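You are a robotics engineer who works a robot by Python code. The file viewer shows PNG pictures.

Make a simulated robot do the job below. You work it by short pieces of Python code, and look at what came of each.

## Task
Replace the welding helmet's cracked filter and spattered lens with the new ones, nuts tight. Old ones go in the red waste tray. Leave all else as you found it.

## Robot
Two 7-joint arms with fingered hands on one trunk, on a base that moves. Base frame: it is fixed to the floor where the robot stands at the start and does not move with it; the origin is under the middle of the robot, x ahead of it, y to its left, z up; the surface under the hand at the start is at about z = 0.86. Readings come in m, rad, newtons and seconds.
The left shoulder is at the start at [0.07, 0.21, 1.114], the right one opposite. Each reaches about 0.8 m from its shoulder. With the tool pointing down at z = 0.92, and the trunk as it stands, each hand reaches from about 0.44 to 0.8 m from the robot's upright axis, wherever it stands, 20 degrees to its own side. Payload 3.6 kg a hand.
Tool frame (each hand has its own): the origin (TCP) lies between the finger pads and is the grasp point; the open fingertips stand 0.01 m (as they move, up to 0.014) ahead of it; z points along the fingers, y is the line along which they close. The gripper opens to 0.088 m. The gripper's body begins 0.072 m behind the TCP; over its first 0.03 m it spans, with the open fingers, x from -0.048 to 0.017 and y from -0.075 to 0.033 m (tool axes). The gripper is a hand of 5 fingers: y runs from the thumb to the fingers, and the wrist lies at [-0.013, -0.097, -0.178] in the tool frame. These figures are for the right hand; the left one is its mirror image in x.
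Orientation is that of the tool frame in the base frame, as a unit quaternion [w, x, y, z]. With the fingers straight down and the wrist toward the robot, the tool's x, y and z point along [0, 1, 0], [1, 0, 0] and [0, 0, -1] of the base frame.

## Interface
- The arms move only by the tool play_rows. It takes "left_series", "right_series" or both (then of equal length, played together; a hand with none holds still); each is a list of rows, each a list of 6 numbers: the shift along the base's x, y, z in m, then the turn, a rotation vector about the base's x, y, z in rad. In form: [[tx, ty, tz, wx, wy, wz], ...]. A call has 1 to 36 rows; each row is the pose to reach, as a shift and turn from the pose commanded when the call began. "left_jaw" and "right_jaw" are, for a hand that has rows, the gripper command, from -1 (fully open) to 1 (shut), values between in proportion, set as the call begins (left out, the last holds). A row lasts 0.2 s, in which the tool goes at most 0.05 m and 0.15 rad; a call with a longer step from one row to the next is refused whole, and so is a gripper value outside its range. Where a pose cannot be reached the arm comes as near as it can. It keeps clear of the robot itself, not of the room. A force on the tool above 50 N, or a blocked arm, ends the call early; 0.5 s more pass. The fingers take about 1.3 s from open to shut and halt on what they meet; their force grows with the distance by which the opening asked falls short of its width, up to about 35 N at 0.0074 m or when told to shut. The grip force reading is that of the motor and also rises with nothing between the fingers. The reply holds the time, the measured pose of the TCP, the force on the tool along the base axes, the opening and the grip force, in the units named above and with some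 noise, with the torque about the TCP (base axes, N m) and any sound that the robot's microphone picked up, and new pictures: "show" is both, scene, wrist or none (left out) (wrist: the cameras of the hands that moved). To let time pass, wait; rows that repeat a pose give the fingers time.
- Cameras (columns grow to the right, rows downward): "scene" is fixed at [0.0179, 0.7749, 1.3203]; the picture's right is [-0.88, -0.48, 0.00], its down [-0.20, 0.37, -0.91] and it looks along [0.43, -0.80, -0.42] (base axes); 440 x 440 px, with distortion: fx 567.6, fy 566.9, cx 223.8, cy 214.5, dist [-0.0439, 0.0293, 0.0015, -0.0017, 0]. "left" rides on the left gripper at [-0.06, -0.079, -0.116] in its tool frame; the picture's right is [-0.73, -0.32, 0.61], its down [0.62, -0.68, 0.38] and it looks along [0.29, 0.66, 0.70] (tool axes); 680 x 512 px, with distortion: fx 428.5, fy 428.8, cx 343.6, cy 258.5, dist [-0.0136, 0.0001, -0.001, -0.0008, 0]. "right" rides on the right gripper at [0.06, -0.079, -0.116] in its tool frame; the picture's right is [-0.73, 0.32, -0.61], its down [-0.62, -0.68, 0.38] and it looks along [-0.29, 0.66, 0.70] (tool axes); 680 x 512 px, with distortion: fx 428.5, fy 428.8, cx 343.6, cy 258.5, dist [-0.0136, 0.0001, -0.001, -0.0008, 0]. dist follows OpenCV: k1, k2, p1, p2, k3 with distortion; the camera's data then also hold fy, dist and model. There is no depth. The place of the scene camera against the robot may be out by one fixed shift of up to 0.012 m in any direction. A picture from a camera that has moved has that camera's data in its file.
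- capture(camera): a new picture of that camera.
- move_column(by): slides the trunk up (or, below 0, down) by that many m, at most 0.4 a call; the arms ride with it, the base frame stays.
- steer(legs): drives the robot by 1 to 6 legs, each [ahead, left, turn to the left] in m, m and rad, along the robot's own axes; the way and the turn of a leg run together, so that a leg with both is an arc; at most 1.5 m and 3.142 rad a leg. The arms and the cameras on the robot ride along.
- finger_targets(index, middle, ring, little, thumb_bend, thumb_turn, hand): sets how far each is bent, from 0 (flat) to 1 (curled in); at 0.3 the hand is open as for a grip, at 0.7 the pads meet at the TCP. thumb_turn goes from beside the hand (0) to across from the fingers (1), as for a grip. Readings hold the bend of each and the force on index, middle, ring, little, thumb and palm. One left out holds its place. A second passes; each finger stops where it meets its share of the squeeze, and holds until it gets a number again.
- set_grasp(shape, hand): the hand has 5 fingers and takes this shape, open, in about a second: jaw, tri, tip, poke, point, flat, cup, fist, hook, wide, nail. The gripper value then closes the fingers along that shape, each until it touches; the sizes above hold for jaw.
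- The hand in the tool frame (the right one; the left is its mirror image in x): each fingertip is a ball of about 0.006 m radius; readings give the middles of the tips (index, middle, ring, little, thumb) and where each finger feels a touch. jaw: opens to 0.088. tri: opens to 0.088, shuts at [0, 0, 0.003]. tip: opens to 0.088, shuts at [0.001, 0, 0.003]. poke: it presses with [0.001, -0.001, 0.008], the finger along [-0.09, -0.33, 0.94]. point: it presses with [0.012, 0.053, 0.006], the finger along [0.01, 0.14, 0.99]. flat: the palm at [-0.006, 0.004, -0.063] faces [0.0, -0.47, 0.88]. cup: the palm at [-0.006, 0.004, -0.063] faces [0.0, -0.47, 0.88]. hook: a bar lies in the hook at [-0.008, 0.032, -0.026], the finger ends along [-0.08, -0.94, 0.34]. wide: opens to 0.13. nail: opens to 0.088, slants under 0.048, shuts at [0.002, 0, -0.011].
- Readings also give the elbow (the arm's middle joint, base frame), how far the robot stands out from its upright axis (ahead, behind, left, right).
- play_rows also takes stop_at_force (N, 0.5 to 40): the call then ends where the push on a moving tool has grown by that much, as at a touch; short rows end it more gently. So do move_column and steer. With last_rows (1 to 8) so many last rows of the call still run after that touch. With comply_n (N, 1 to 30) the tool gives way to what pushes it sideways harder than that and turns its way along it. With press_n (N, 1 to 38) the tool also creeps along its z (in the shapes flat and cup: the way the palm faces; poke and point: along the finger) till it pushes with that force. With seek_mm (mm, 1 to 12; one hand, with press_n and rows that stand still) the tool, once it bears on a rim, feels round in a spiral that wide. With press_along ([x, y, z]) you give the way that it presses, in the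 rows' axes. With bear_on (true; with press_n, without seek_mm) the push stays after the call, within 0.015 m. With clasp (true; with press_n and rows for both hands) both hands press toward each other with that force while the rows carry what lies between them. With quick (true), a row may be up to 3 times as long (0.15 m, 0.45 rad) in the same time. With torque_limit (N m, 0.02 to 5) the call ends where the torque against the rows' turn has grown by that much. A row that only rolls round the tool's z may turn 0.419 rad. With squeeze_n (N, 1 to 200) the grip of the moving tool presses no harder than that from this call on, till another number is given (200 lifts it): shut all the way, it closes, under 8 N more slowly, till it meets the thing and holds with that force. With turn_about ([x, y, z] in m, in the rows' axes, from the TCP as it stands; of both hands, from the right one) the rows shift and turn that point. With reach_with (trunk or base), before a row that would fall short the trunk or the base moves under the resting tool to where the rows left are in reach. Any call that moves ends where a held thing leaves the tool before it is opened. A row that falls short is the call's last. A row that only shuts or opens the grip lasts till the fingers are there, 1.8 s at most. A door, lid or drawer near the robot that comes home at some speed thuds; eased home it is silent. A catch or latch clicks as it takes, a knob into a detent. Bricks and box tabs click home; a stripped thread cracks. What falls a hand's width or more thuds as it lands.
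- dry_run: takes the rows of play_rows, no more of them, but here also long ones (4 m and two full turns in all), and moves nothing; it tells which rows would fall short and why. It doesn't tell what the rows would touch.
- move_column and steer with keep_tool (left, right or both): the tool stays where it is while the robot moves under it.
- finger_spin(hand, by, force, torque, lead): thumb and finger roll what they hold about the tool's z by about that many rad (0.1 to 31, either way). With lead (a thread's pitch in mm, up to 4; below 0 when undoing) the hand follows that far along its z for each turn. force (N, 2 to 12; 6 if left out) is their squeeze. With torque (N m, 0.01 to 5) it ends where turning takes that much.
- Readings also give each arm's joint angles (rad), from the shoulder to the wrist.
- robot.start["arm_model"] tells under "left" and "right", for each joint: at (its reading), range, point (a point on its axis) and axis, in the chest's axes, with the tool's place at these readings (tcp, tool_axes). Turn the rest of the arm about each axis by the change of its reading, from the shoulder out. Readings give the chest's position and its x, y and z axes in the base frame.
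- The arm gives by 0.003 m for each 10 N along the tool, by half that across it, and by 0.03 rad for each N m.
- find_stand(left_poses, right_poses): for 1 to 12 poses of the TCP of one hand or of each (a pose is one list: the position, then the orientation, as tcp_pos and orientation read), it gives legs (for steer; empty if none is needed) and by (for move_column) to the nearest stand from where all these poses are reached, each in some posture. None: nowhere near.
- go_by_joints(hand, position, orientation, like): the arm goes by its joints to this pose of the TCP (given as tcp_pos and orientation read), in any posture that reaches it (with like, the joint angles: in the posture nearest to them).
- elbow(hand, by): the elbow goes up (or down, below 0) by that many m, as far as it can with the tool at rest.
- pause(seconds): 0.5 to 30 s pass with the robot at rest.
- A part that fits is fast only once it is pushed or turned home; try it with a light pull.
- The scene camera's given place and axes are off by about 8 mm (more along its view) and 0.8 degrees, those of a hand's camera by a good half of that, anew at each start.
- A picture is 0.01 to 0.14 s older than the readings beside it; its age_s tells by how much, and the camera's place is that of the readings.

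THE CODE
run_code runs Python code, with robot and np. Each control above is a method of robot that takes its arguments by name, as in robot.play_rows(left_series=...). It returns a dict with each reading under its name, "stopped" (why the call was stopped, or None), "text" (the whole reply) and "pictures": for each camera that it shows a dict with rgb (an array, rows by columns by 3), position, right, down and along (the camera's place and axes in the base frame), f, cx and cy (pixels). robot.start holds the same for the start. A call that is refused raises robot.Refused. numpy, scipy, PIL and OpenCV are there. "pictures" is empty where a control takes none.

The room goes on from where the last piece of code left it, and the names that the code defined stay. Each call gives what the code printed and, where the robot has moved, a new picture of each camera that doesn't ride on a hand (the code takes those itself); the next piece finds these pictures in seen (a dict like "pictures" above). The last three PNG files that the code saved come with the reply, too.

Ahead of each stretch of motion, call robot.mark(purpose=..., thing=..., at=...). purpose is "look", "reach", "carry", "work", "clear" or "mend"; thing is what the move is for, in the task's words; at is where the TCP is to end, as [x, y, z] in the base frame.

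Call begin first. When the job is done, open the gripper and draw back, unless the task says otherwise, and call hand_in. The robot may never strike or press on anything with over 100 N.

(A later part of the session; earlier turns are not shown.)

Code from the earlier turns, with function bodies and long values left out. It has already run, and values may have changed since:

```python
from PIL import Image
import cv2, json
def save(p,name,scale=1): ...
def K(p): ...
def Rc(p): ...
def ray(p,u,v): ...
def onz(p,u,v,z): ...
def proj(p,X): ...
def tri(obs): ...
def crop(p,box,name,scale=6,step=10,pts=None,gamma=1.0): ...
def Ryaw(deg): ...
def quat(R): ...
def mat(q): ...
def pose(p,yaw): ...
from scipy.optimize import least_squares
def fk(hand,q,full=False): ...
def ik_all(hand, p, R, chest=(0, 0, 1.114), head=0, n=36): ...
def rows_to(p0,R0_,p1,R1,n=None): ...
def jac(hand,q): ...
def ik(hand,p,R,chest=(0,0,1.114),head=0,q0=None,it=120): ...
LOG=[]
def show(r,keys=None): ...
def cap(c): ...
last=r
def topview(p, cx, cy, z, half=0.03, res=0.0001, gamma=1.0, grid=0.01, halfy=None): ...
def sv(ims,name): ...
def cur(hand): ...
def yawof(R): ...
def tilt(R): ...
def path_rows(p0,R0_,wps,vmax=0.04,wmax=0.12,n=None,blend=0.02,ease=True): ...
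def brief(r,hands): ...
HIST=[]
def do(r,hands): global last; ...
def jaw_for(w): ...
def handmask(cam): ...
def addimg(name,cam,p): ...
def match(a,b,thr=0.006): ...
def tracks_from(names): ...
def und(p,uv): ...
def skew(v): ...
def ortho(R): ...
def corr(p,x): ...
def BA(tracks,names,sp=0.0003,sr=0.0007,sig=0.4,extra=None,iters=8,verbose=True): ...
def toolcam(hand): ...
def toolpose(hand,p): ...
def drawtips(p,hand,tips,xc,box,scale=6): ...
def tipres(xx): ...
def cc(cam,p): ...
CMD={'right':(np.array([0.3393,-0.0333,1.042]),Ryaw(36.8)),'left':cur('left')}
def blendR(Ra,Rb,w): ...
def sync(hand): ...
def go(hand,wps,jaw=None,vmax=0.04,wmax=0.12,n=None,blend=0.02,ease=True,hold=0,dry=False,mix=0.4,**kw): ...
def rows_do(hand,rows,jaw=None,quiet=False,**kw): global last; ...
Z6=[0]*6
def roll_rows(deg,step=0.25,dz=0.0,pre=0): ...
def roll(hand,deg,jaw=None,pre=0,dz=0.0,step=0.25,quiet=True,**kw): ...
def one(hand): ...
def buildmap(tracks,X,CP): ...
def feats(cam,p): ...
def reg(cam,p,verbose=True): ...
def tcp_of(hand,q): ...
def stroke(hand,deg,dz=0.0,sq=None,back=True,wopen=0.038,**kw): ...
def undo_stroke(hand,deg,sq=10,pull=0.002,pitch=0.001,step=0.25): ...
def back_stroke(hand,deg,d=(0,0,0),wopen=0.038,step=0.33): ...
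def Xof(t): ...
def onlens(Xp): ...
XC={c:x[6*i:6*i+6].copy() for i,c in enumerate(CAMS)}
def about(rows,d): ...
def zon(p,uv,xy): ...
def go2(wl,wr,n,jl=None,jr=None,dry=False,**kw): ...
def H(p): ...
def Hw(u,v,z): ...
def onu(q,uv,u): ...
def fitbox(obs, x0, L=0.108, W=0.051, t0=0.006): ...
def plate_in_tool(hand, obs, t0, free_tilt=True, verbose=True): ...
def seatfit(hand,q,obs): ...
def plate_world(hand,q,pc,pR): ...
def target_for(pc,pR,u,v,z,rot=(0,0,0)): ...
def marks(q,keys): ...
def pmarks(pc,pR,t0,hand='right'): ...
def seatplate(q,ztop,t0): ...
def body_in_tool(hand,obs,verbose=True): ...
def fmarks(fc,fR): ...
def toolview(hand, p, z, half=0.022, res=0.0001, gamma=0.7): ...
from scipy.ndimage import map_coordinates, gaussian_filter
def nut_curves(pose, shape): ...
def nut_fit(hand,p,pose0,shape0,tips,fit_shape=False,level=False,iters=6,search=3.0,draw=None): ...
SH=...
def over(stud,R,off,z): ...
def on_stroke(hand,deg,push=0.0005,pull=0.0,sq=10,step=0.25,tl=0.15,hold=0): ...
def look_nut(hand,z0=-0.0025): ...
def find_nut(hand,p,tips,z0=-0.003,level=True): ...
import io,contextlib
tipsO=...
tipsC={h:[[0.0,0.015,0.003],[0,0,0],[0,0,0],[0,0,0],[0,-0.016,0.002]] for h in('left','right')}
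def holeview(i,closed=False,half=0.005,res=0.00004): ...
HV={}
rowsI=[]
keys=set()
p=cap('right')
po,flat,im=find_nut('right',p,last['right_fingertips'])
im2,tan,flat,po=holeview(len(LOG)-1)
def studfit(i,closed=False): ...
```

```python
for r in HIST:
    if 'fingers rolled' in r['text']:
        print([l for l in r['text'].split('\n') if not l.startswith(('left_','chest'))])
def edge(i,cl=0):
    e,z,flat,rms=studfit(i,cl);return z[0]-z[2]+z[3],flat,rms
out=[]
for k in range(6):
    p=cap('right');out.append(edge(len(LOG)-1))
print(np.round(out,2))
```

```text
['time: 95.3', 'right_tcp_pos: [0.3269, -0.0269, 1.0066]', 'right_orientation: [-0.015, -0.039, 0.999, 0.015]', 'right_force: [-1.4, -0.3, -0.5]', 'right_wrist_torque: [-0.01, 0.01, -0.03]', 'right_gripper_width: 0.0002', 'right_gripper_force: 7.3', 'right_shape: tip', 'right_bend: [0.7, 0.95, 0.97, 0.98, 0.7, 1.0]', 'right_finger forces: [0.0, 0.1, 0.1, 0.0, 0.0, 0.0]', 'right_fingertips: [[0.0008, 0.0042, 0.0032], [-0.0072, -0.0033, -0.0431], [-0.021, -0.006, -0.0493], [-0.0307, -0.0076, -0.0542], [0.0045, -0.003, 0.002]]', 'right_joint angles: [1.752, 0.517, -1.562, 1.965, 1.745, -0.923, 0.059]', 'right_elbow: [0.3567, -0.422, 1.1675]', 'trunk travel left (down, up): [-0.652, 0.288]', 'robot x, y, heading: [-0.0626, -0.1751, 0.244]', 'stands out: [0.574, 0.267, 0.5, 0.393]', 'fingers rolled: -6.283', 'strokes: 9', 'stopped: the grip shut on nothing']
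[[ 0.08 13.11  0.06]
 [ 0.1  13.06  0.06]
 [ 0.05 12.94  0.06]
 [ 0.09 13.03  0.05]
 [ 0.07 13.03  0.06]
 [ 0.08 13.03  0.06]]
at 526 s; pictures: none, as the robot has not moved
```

```python
robot.mark(purpose='work',thing='right nut',at=[0.341,-0.0312,1.004])
back_stroke('right',81,d=(-0.0003,0.0008,0.0008))
p=cap('right');po,flat,im=find_nut('right',p,last['right_fingertips']);print(edge(len(LOG)-1))
r=on_stroke('right',-60,push=0.0003,sq=27,step=0.07,tl=0.28,hold=1)
print(r['text'].split('right_shape')[0].split('right_tcp_pos')[1]);print(r['right_fingertips'])
p=cap('right');po,flat,im2=find_nut('right',p,last['right_fingertips']);print(edge(len(LOG)-1,1));sv([im,im2],'n.png')
```

```text
t 527.6 [0.3416, -0.0302, 1.0044] yaw 72.6 [ 0.1 -0. ] F [0.3, 0.9, 0.5] Tz 0.0 w 0.0366 gf 0.0  
top [-1.01 -0.82 -2.34] tilt [-0.  0.] +- [0.1 0.1] phase 29.2 bottom [-1.01 -0.82 13.66] shape [12.23  0.6  10.09  8.    3.26 -0.01] n 92 rms 0.52
    TCP [ 0.3398 -0.0304  1.005 ] nut top [  -0.2   -74.1  1007.35] flats at 11.8 mod 60
(np.float64(-0.2540611081356001), np.float64(11.84194739757865), np.float64(0.07336201374666979))
t 533.2 [0.3471, -0.0227, 1.0032] yaw 32.0 [ 0.1 -0.1] F [8.1, 15.1, -3.1] Tz 0.03 w 0.0145 gf 27.2 stopped in row 14 (right hand): the held thing left the tool; the commanded pose is now the measured one 
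   mean None touch [[0.0008, 0.0049, 0.0003], None, None, None, None]
: [0.3471, -0.0227, 1.0032]
right_orientation: [0.001, 0.485, 0.875, 0.0]
right_force: [8.1, 15.1, -3.1]
right_wrist_torque: [-0.01, 0.01, 0.03]
right_gripper_width: 0.0145
right_gripper_force: 27.2

[[0.0022, 0.0064, 0.001], [-0.0074, -0.0024, -0.0487], [-0.0217, -0.0034, -0.0548], [-0.0305, -0.0037, -0.059], [0.0106, 0.014, -0.0097]]
top [-1.61 -0.84 -0.46] tilt [ 0. -0.] +- [0.1 0.1] phase -15.2 bottom [-1.61 -0.84 15.54] shape [12.23  0.6  10.09  8.    3.26 -0.01] n 49 rms 0.76
    TCP [ 0.3455 -0.0234  1.0033] nut top [   5.57  -68.52 1003.77] flats at 46.8 mod 60
(np.float64(-3.919439828064492), np.float64(1.2678616058299959), np.float64(0.09510698805941496))
at 534 s; pictures: scene, n.png
```

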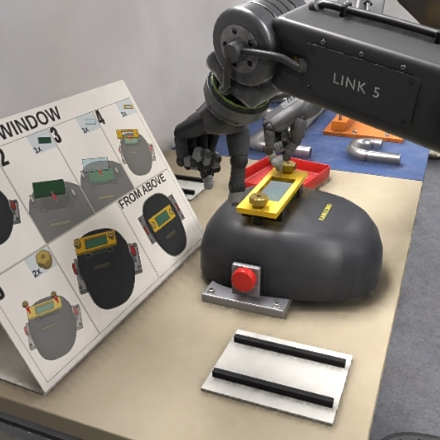

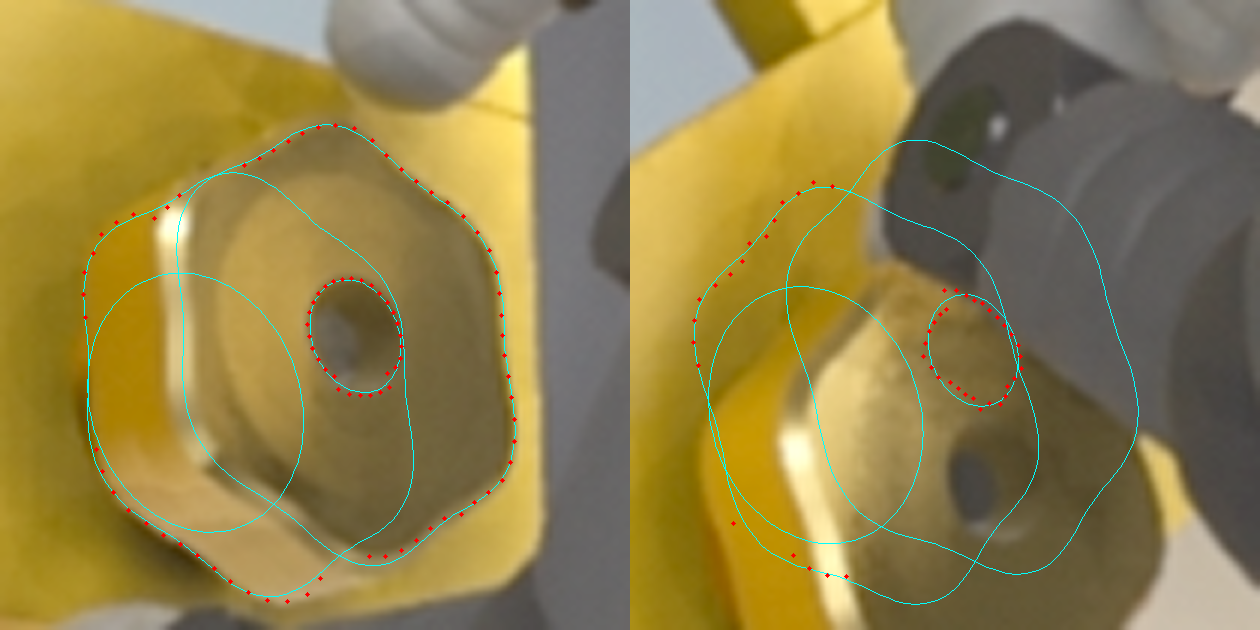

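```python
print(r['text'].split('right_shape')[1])
p=LOG[-1][1];save(p,'r.png',1.5)
with contextlib.redirect_stdout(io.StringIO()): pass
best=None
t,R=toolpose('right',p);g0=R.T@(np.array([0.3408,-0.0312,1.0073])-t);print(g0)
for ph in (0,20,40):
    o=nut_fit('right',p,[g0[0],g0[1],g0[2],0,0,np.radians(ph)],SH,[[0,0.026,0.003],0,0,0,[0,-0.06,0.002]],level=True,search=6,iters=7)
    print((yawof(R)+np.degrees(o[0][5])-30)%60, H(t+R@o[0][:3]))
    best=o
sv([best[2]],'n.png')
```

```text
: tip
right_bend: [0.71, 1.0, 1.0, 1.0, 0.85, 1.0]
right_finger forces: [20.5, 0.0, 0.0, 0.0, 0.1, 0.0]
right_fingertips: [[0.0022, 0.0064, 0.001], [-0.0074, -0.0024, -0.0487], [-0.0217, -0.0034, -0.0548], [-0.0305, -0.0037, -0.059], [0.0106, 0.014, -0.0097]]
right_touch: [[0.0008, 0.0049, 0.0003], -, -, -, -]
right_joint angles: [2.34, 0.209, -2.066, 2.094, 1.382, -0.918, 1.667]
right_elbow: [0.2919, -0.3487, 1.3227]
right joints allow a turn about the tool's z of: [1.222, -2.269]
trunk travel left (down, up): [-0.655, 0.285]
robot x, y, heading: [-0.0625, -0.1751, 0.244]
stands out: [0.513, 0.267, 0.578, 0.315]
chest position: [-0.0558, -0.173, 1.1196]
chest axes: [[0.9705, 0.241, -0.0052], [-0.241, 0.9705, -0.0039], [0.0041, 0.005, 1.0]]
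stopped in row 14 (right hand): the held thing left the tool; the commanded pose is now the measured one
[-0.0041 -0.0081 -0.004 ]
top [-4.15 -9.09 -3.66] tilt [0. 0.] +- [0.1 0.1] phase -12.9 bottom [-4.15 -9.1  12.34] shape [12.23  0.6  10.09  8.    3.26 -0.01] n 84 rms 0.61
49.07278425814843 [  -0.8   -74.36 1006.96]
top [-4.16 -9.09 -3.67] tilt [0. 0.] +- [0.1 0.1] phase 47.1 bottom [-4.15 -9.09 12.33] shape [12.23  0.6  10.09  8.    3.26 -0.01] n 84 rms 0.60
49.064122567921174 [  -0.79  -74.36 1006.96]
top [-4.17 -9.09 -3.65] tilt [0. 0.] +- [0.1 0.1] phase 47.1 bottom [-4.16 -9.09 12.35] shape [12.23  0.6  10.09  8.    3.26 -0.01] n 84 rms 0.60
49.10587324380511 [  -0.78  -74.36 1006.94]
at 534 s; pictures: r.png, n.png
```

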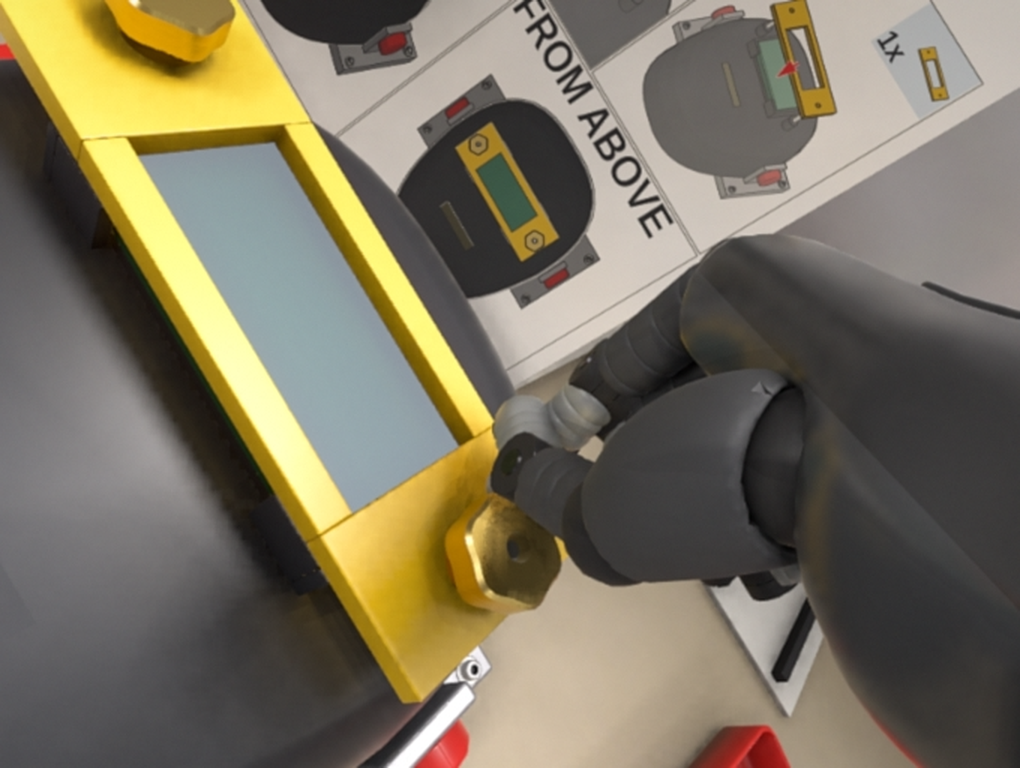

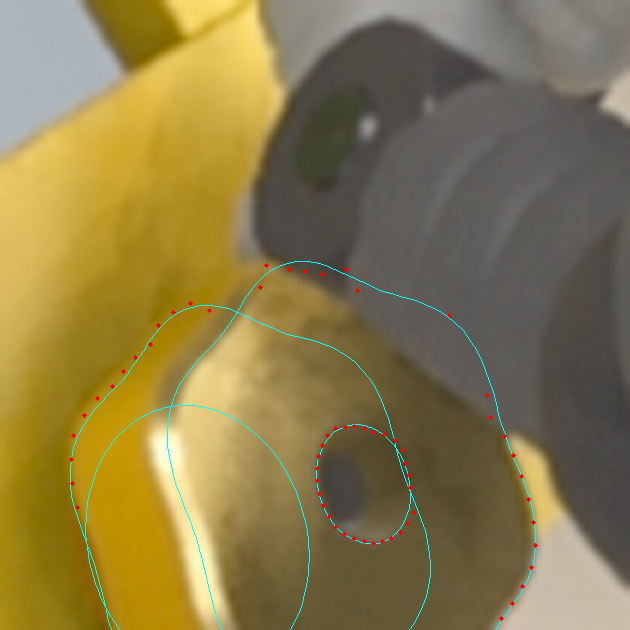

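```python
robot.mark(purpose='mend',thing='right nut',at=[0.347,-0.023,1.035])
r=robot.finger_targets(hand='right',index=0.55);last=r;HIST.append(r);one('right');print(r['right_fingertips'],r['right_finger forces'],r['right_bend'])
sync('right')
p=cap('right');save(p,'r.png',1.3)
```

```text
t 536.0 [0.344, -0.0272, 1.0039] yaw 32.0 [ 0.2 -0.1] F [-0.4, 0.5, -0.6] Tz 0.03 w 0.0007 gf 0.1  
[[0.0056, 0.0226, 0.0036], [-0.0082, -0.0008, -0.0498], [-0.0217, -0.0034, -0.0548], [-0.0305, -0.0037, -0.059], [0.0051, 0.0158, -0.0112]] [0.1, 0.0, 0.0, 0.0, 0.1, 0.1] [0.54, 1.0, 1.0, 1.0, 0.88, 1.0]
at 536 s; pictures: scene, r.png
```

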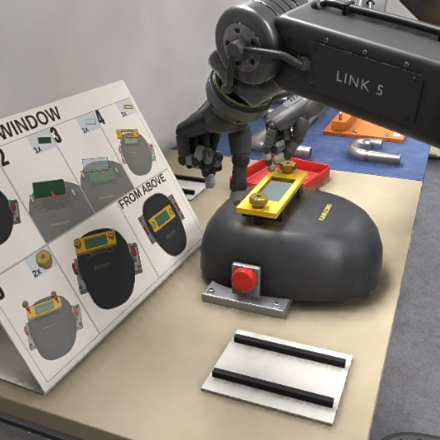

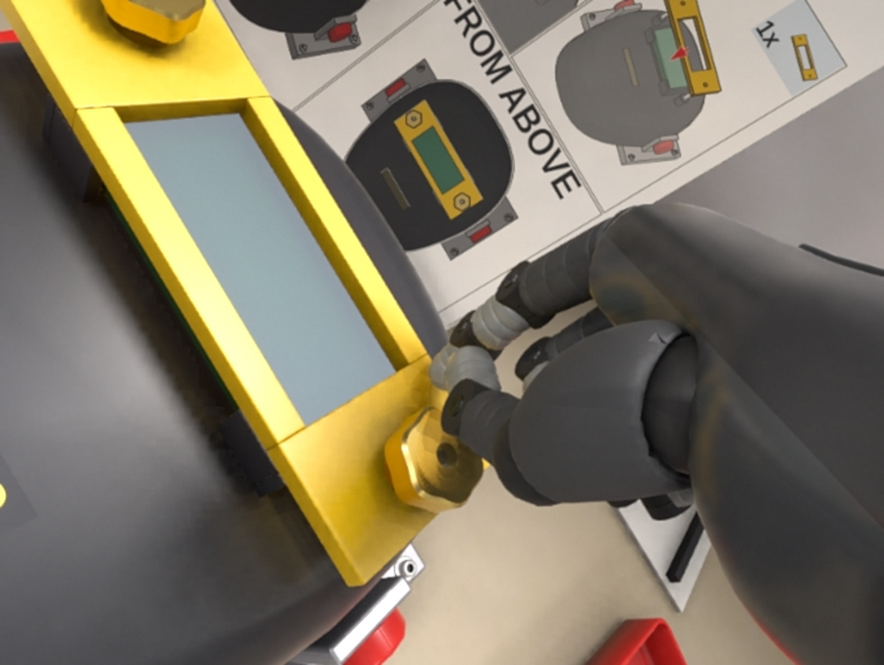

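```python
t,R=toolpose('right',p);g0=R.T@(np.array([0.3408,-0.0312,1.0073])-t)
o=nut_fit('right',p,[g0[0],g0[1],g0[2],0,0,np.radians(47)],SH,[[0,0.026,0.003],0,0,0,[0,-0.06,0.002]],level=True,search=5,iters=7)
print((yawof(R)+np.degrees(o[0][5])-30)%60, H(t+R@o[0][:3]))
robot.mark(purpose='clear',thing='right nut',at=[0.30,-0.12,1.08])
p0,R0=CMD['right']
go('right',[(p0+[0,0,0.03],Ryaw(32))],vmax=0.02)
p=cap('right');Rfin1=p;save(p,'r1.png',1.3)
go('right',[((0.30,-0.12,1.08),Ryaw(20))],jaw=-1)
p=cap('right');Rfin2=p;save(p,'r.png',1.3)
p=cap('left');Lfin=p;save(p,'l.png',1.3)
```

```text
top [-1.84 -4.4  -2.89] tilt [0. 0.] +- [0.1 0.1] phase 45.4 bottom [-1.84 -4.41 13.11] shape [12.23  0.6  10.09  8.    3.26 -0.01] n 87 rms 0.54
47.271796696476 [  -0.11  -74.52 1008.05]
t 537.4 stopped: None
right pos [0.3433, -0.0264, 1.0343] yaw 31.9 tilt [-0.41 -0.03] F [0.2, -0.7, 0.2] T [0.02, 0.0, -0.02] w 0.0007 gf 0.1 fingers
   ff [0.0, 0.0, 0.0, 0.1, 0.1, 0.0] tips [0.0056, 0.0226, 0.0036] [-0.0082, -0.0008, -0.0498] [0.0048, 0.0162, -0.0108] q [2.379, 0.244, -2.012, 2.066, 1.504, -0.951, 1.555]
  * right joints allow a turn about the tool's z of: [1.222, -2.269]
t 538.8 stopped: None
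right pos [0.2995, -0.121, 1.0786] yaw 20.2 tilt [-0.22  0.29] F [0.7, 0.6, -0.2] T [-0.01, 0.0, -0.01] w 0.0824 gf 0.2 tip
   ff [0.0, 0.0, 0.0, 0.0, 0.0, 0.0] tips [-0.001, 0.0489, 0.0016] [-0.0084, -0.0034, -0.0397] [-0.0004, -0.0503, 0.0018] q [2.623, 0.475, -1.977, 2.351, 1.681, -1.103, 1.7]
  * right joints allow a turn about the tool's z of: [1.396, -2.443]
at 539 s; pictures: scene, r1.png, r.png, l.png
```

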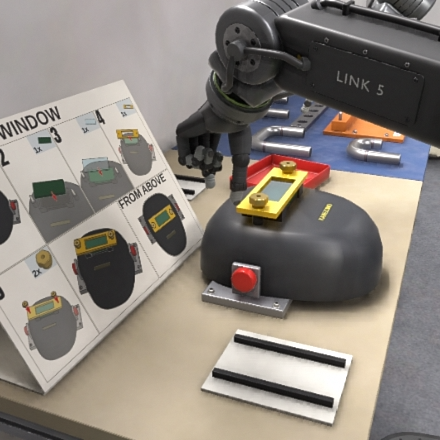

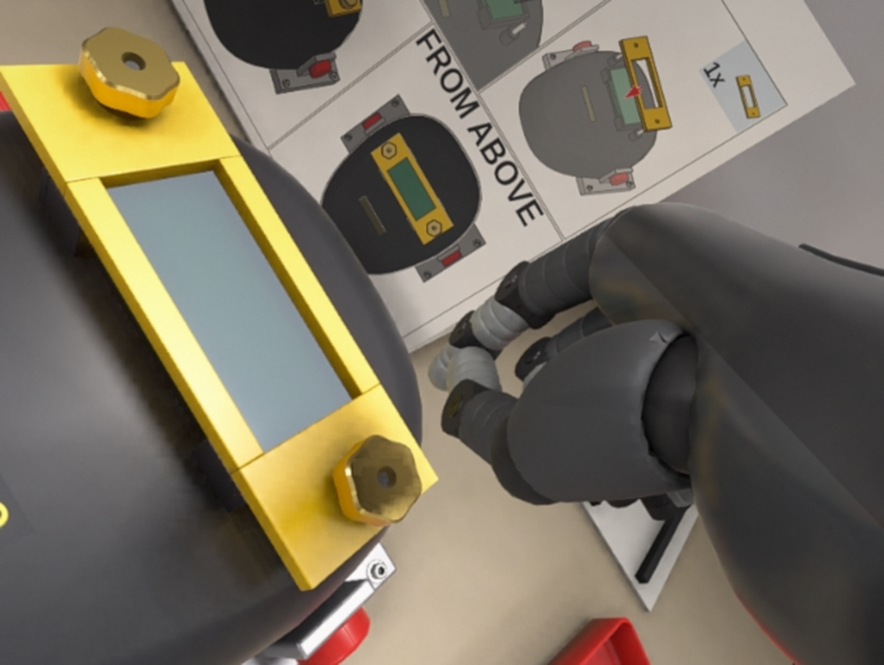

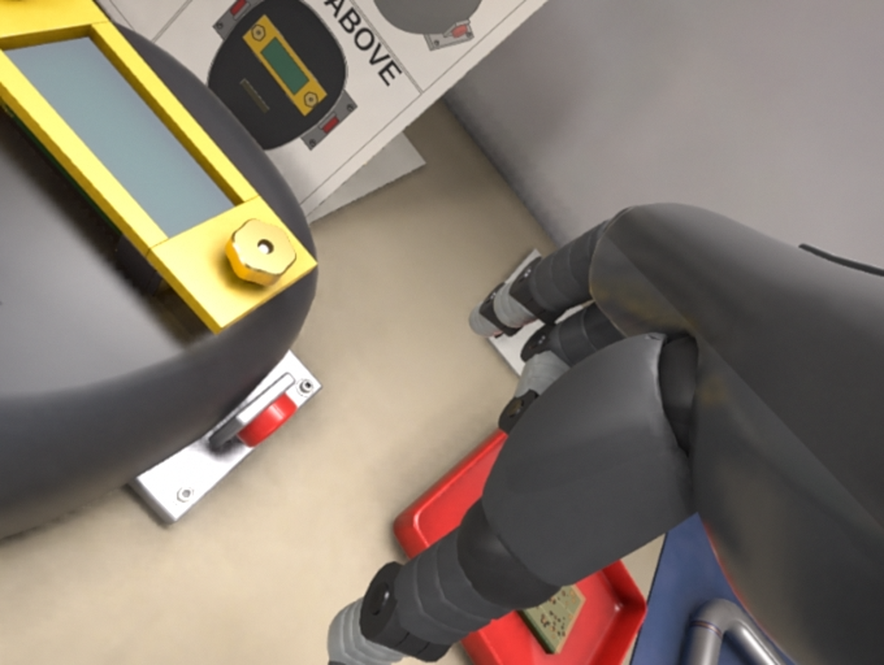

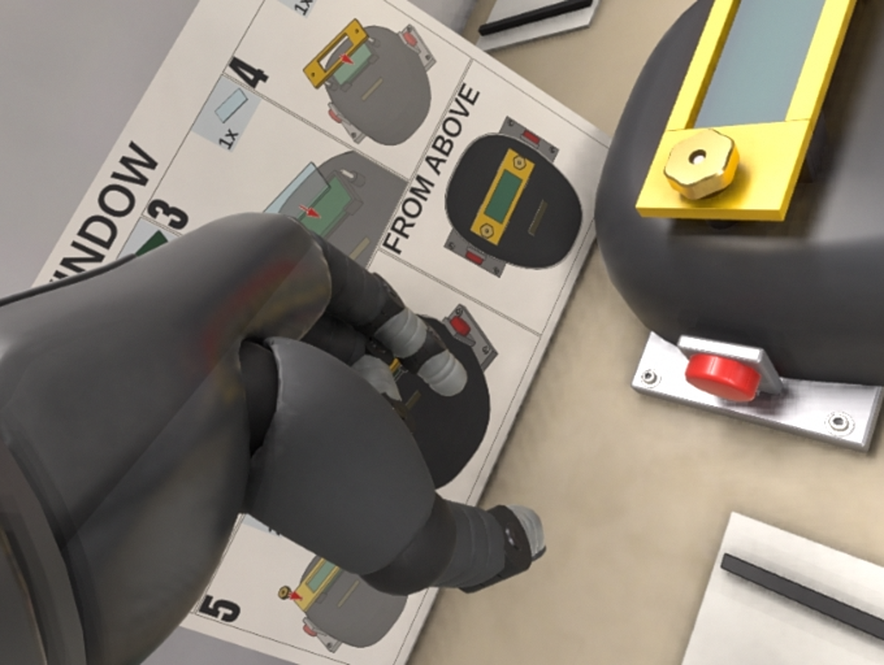

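```python
def bothnuts(p):
    t,R=toolpose('right',p);res=[]
    for st in ([0.3408,-0.0312,1.0073],[0.3238,0.1158,1.0073]):
        g0=R.T@(np.array(st)-t);best=None
        for ph in (0,20,40):
            with contextlib.redirect_stdout(io.StringIO()) as so:
                o=nut_fit('right',p,[g0[0],g0[1],g0[2],0,0,np.radians(ph)],SH,[[0,0.026,0.003],0,0,0,[0,-0.08,0.002]],level=True,search=6,iters=8)
            rms=float(so.getvalue().split('rms')[-1])
            if best is None or rms<best[0]: best=(rms,o)
        o=best[1];print('  flats %.1f'%((yawof(R)+np.degrees(o[0][5])-30)%60),H(t+R@o[0][:3]),'rms',best[0])
print('start');bothnuts(LOG[3][1]);print('now');bothnuts(Rfin1)
a=LOG[3][1]['rgb'][:, :400];b=Rfin1['rgb'][:, :400]
Image.fromarray(cv2.resize(np.hstack([a,b]),None,fx=1.8,fy=1.8,interpolation=cv2.INTER_CUBIC)).save('c.png')
s0=robot.start['pictures']['scene']['rgb'] if 'pictures' in robot.start else None
sN=cap('scene')['rgb'];s1=[p_ for c,p_,_ in LOG if c=='scene'][0]['rgb']
Image.fromarray(cv2.resize(np.hstack([s1,sN]),None,fx=1.7,fy=1.7,interpolation=cv2.INTER_CUBIC)).save('s.png')
Image.fromarray(cv2.resize(Rfin2['rgb'][330:512,290:520],None,fx=4,fy=4,interpolation=cv2.INTER_CUBIC)).save('t.png')
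```

```text
start
  flats 36.9 [   0.12  -73.36 1008.18] rms 0.47
  flats 37.4 [   1.95   75.94 1005.87] rms 0.71
now
  flats 49.0 [  -1.32  -73.48 1009.63] rms 0.41
  flats 5.6 [  -1.24   72.99 1009.13] rms 0.6
at 539 s; pictures: c.png, s.png, t.png
```

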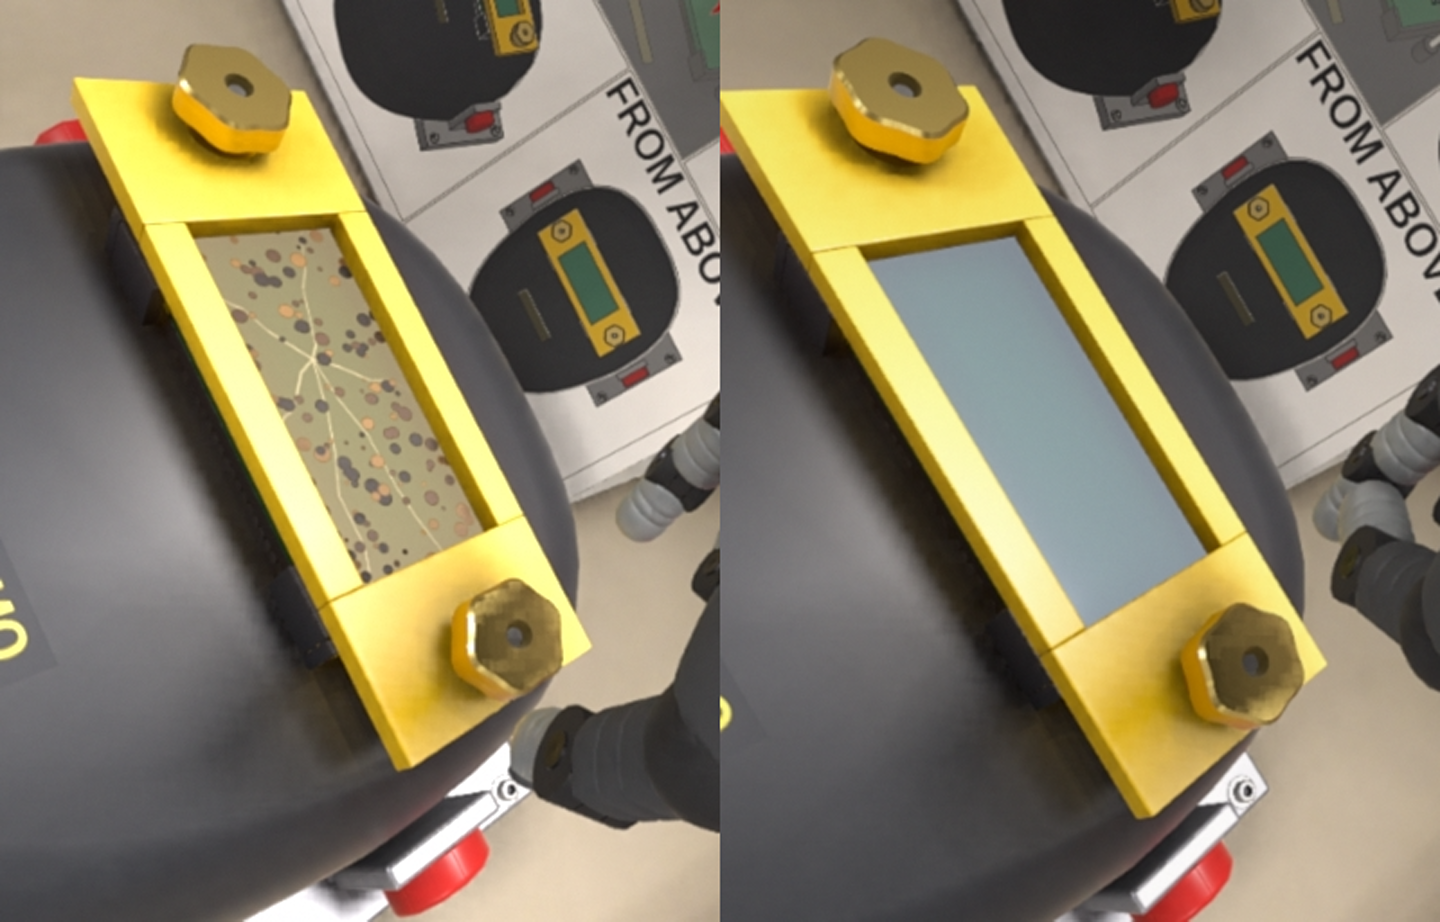

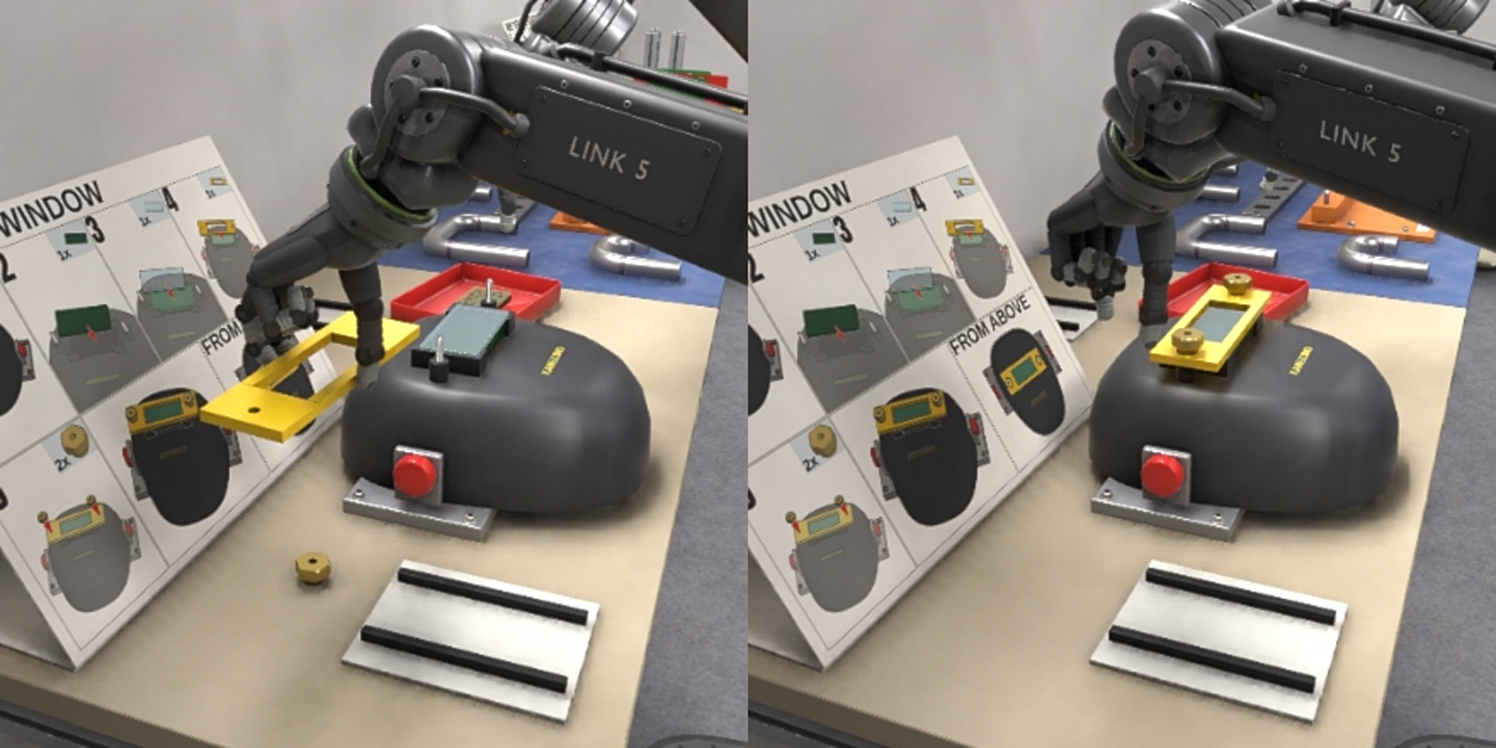

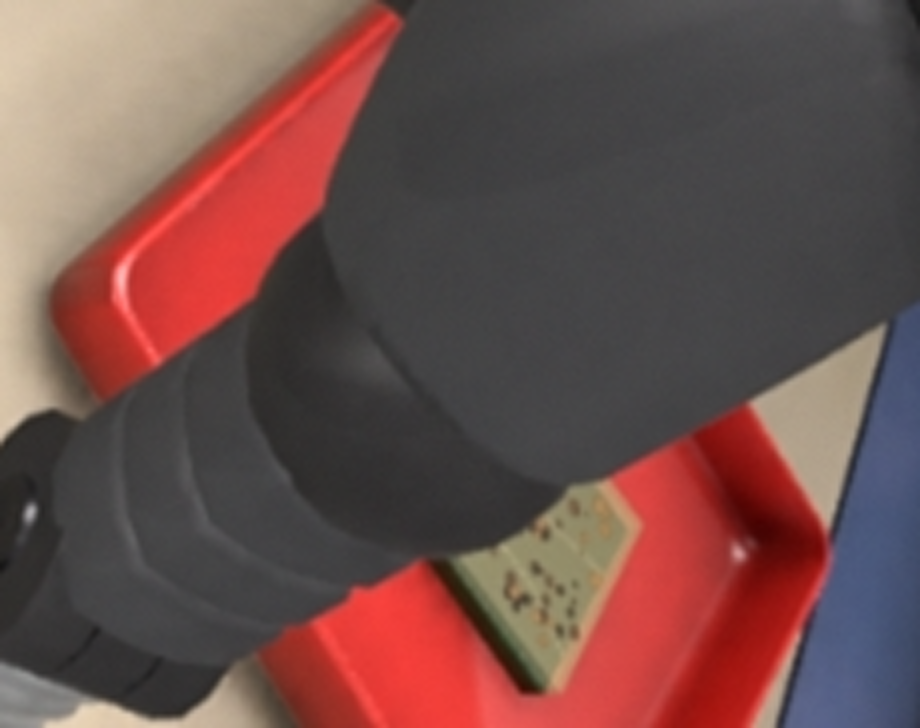

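```python
robot.mark(purpose='clear',thing='welding helmet',at=[0.27,0.26,1.09])
go('left',[((0.27,0.26,1.09),Ryaw(-20))],jaw=-1,vmax=0.02)
p=cap('left');save(p,'l.png',1.2)
p=cap('right');save(p,'r.png',1.2)
```

```text
t 540.0 stopped: None
left pos [0.271, 0.2612, 1.0888] yaw -19.8 tilt [ 0.26 -0.38] F [-0.5, 1.2, -0.8] T [-0.01, 0.0, 0.02] w 0.0795 gf 0.2 tip
   ff [0.0, 0.1, 0.0, 0.1, 0.1, 0.0] tips [-0.0002, 0.0458, 0.003] [0.0085, -0.0037, -0.04] [0.0003, -0.0506, 0.0005] q [-0.271, 1.639, 0.724, 1.986, 1.888, -1.3, -0.086]
  * left joints allow a turn about the tool's z of: [0.873, -1.92]
at 542 s; pictures: scene, l.png, r.png
```

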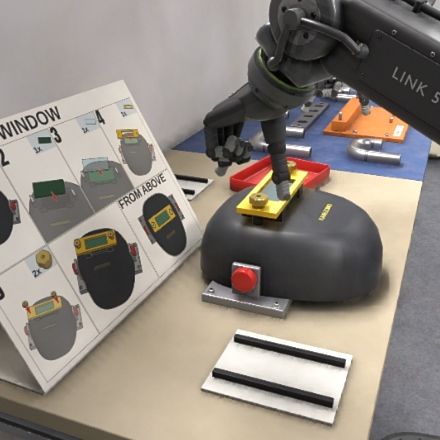

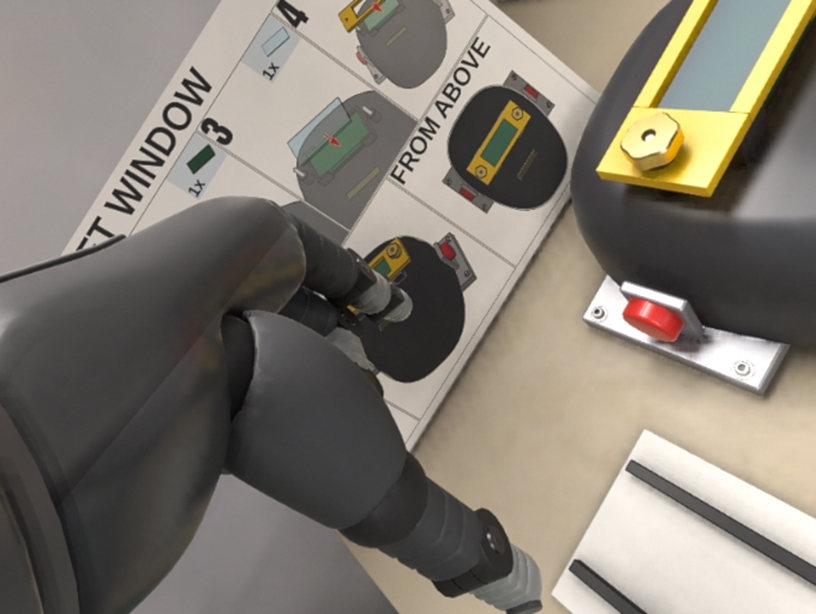

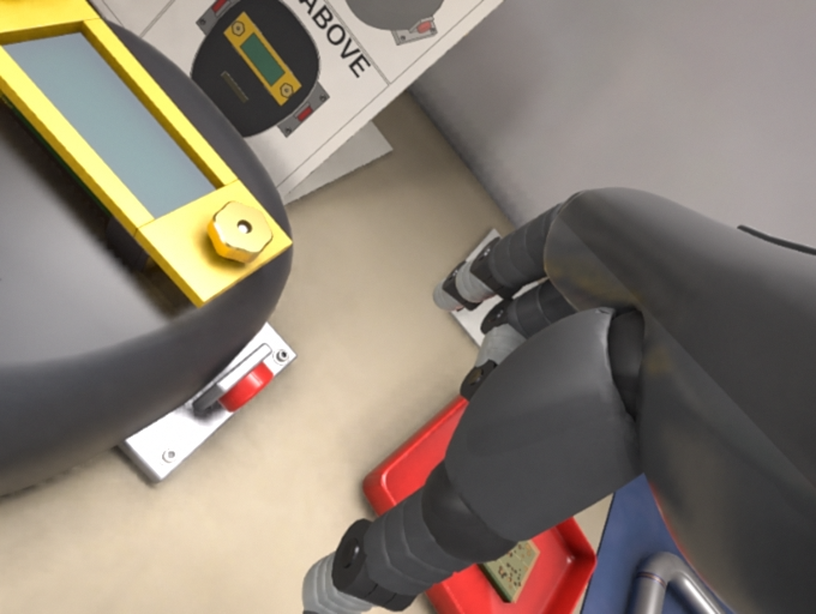

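Request:
hand_in()

```text
Handed in.
```

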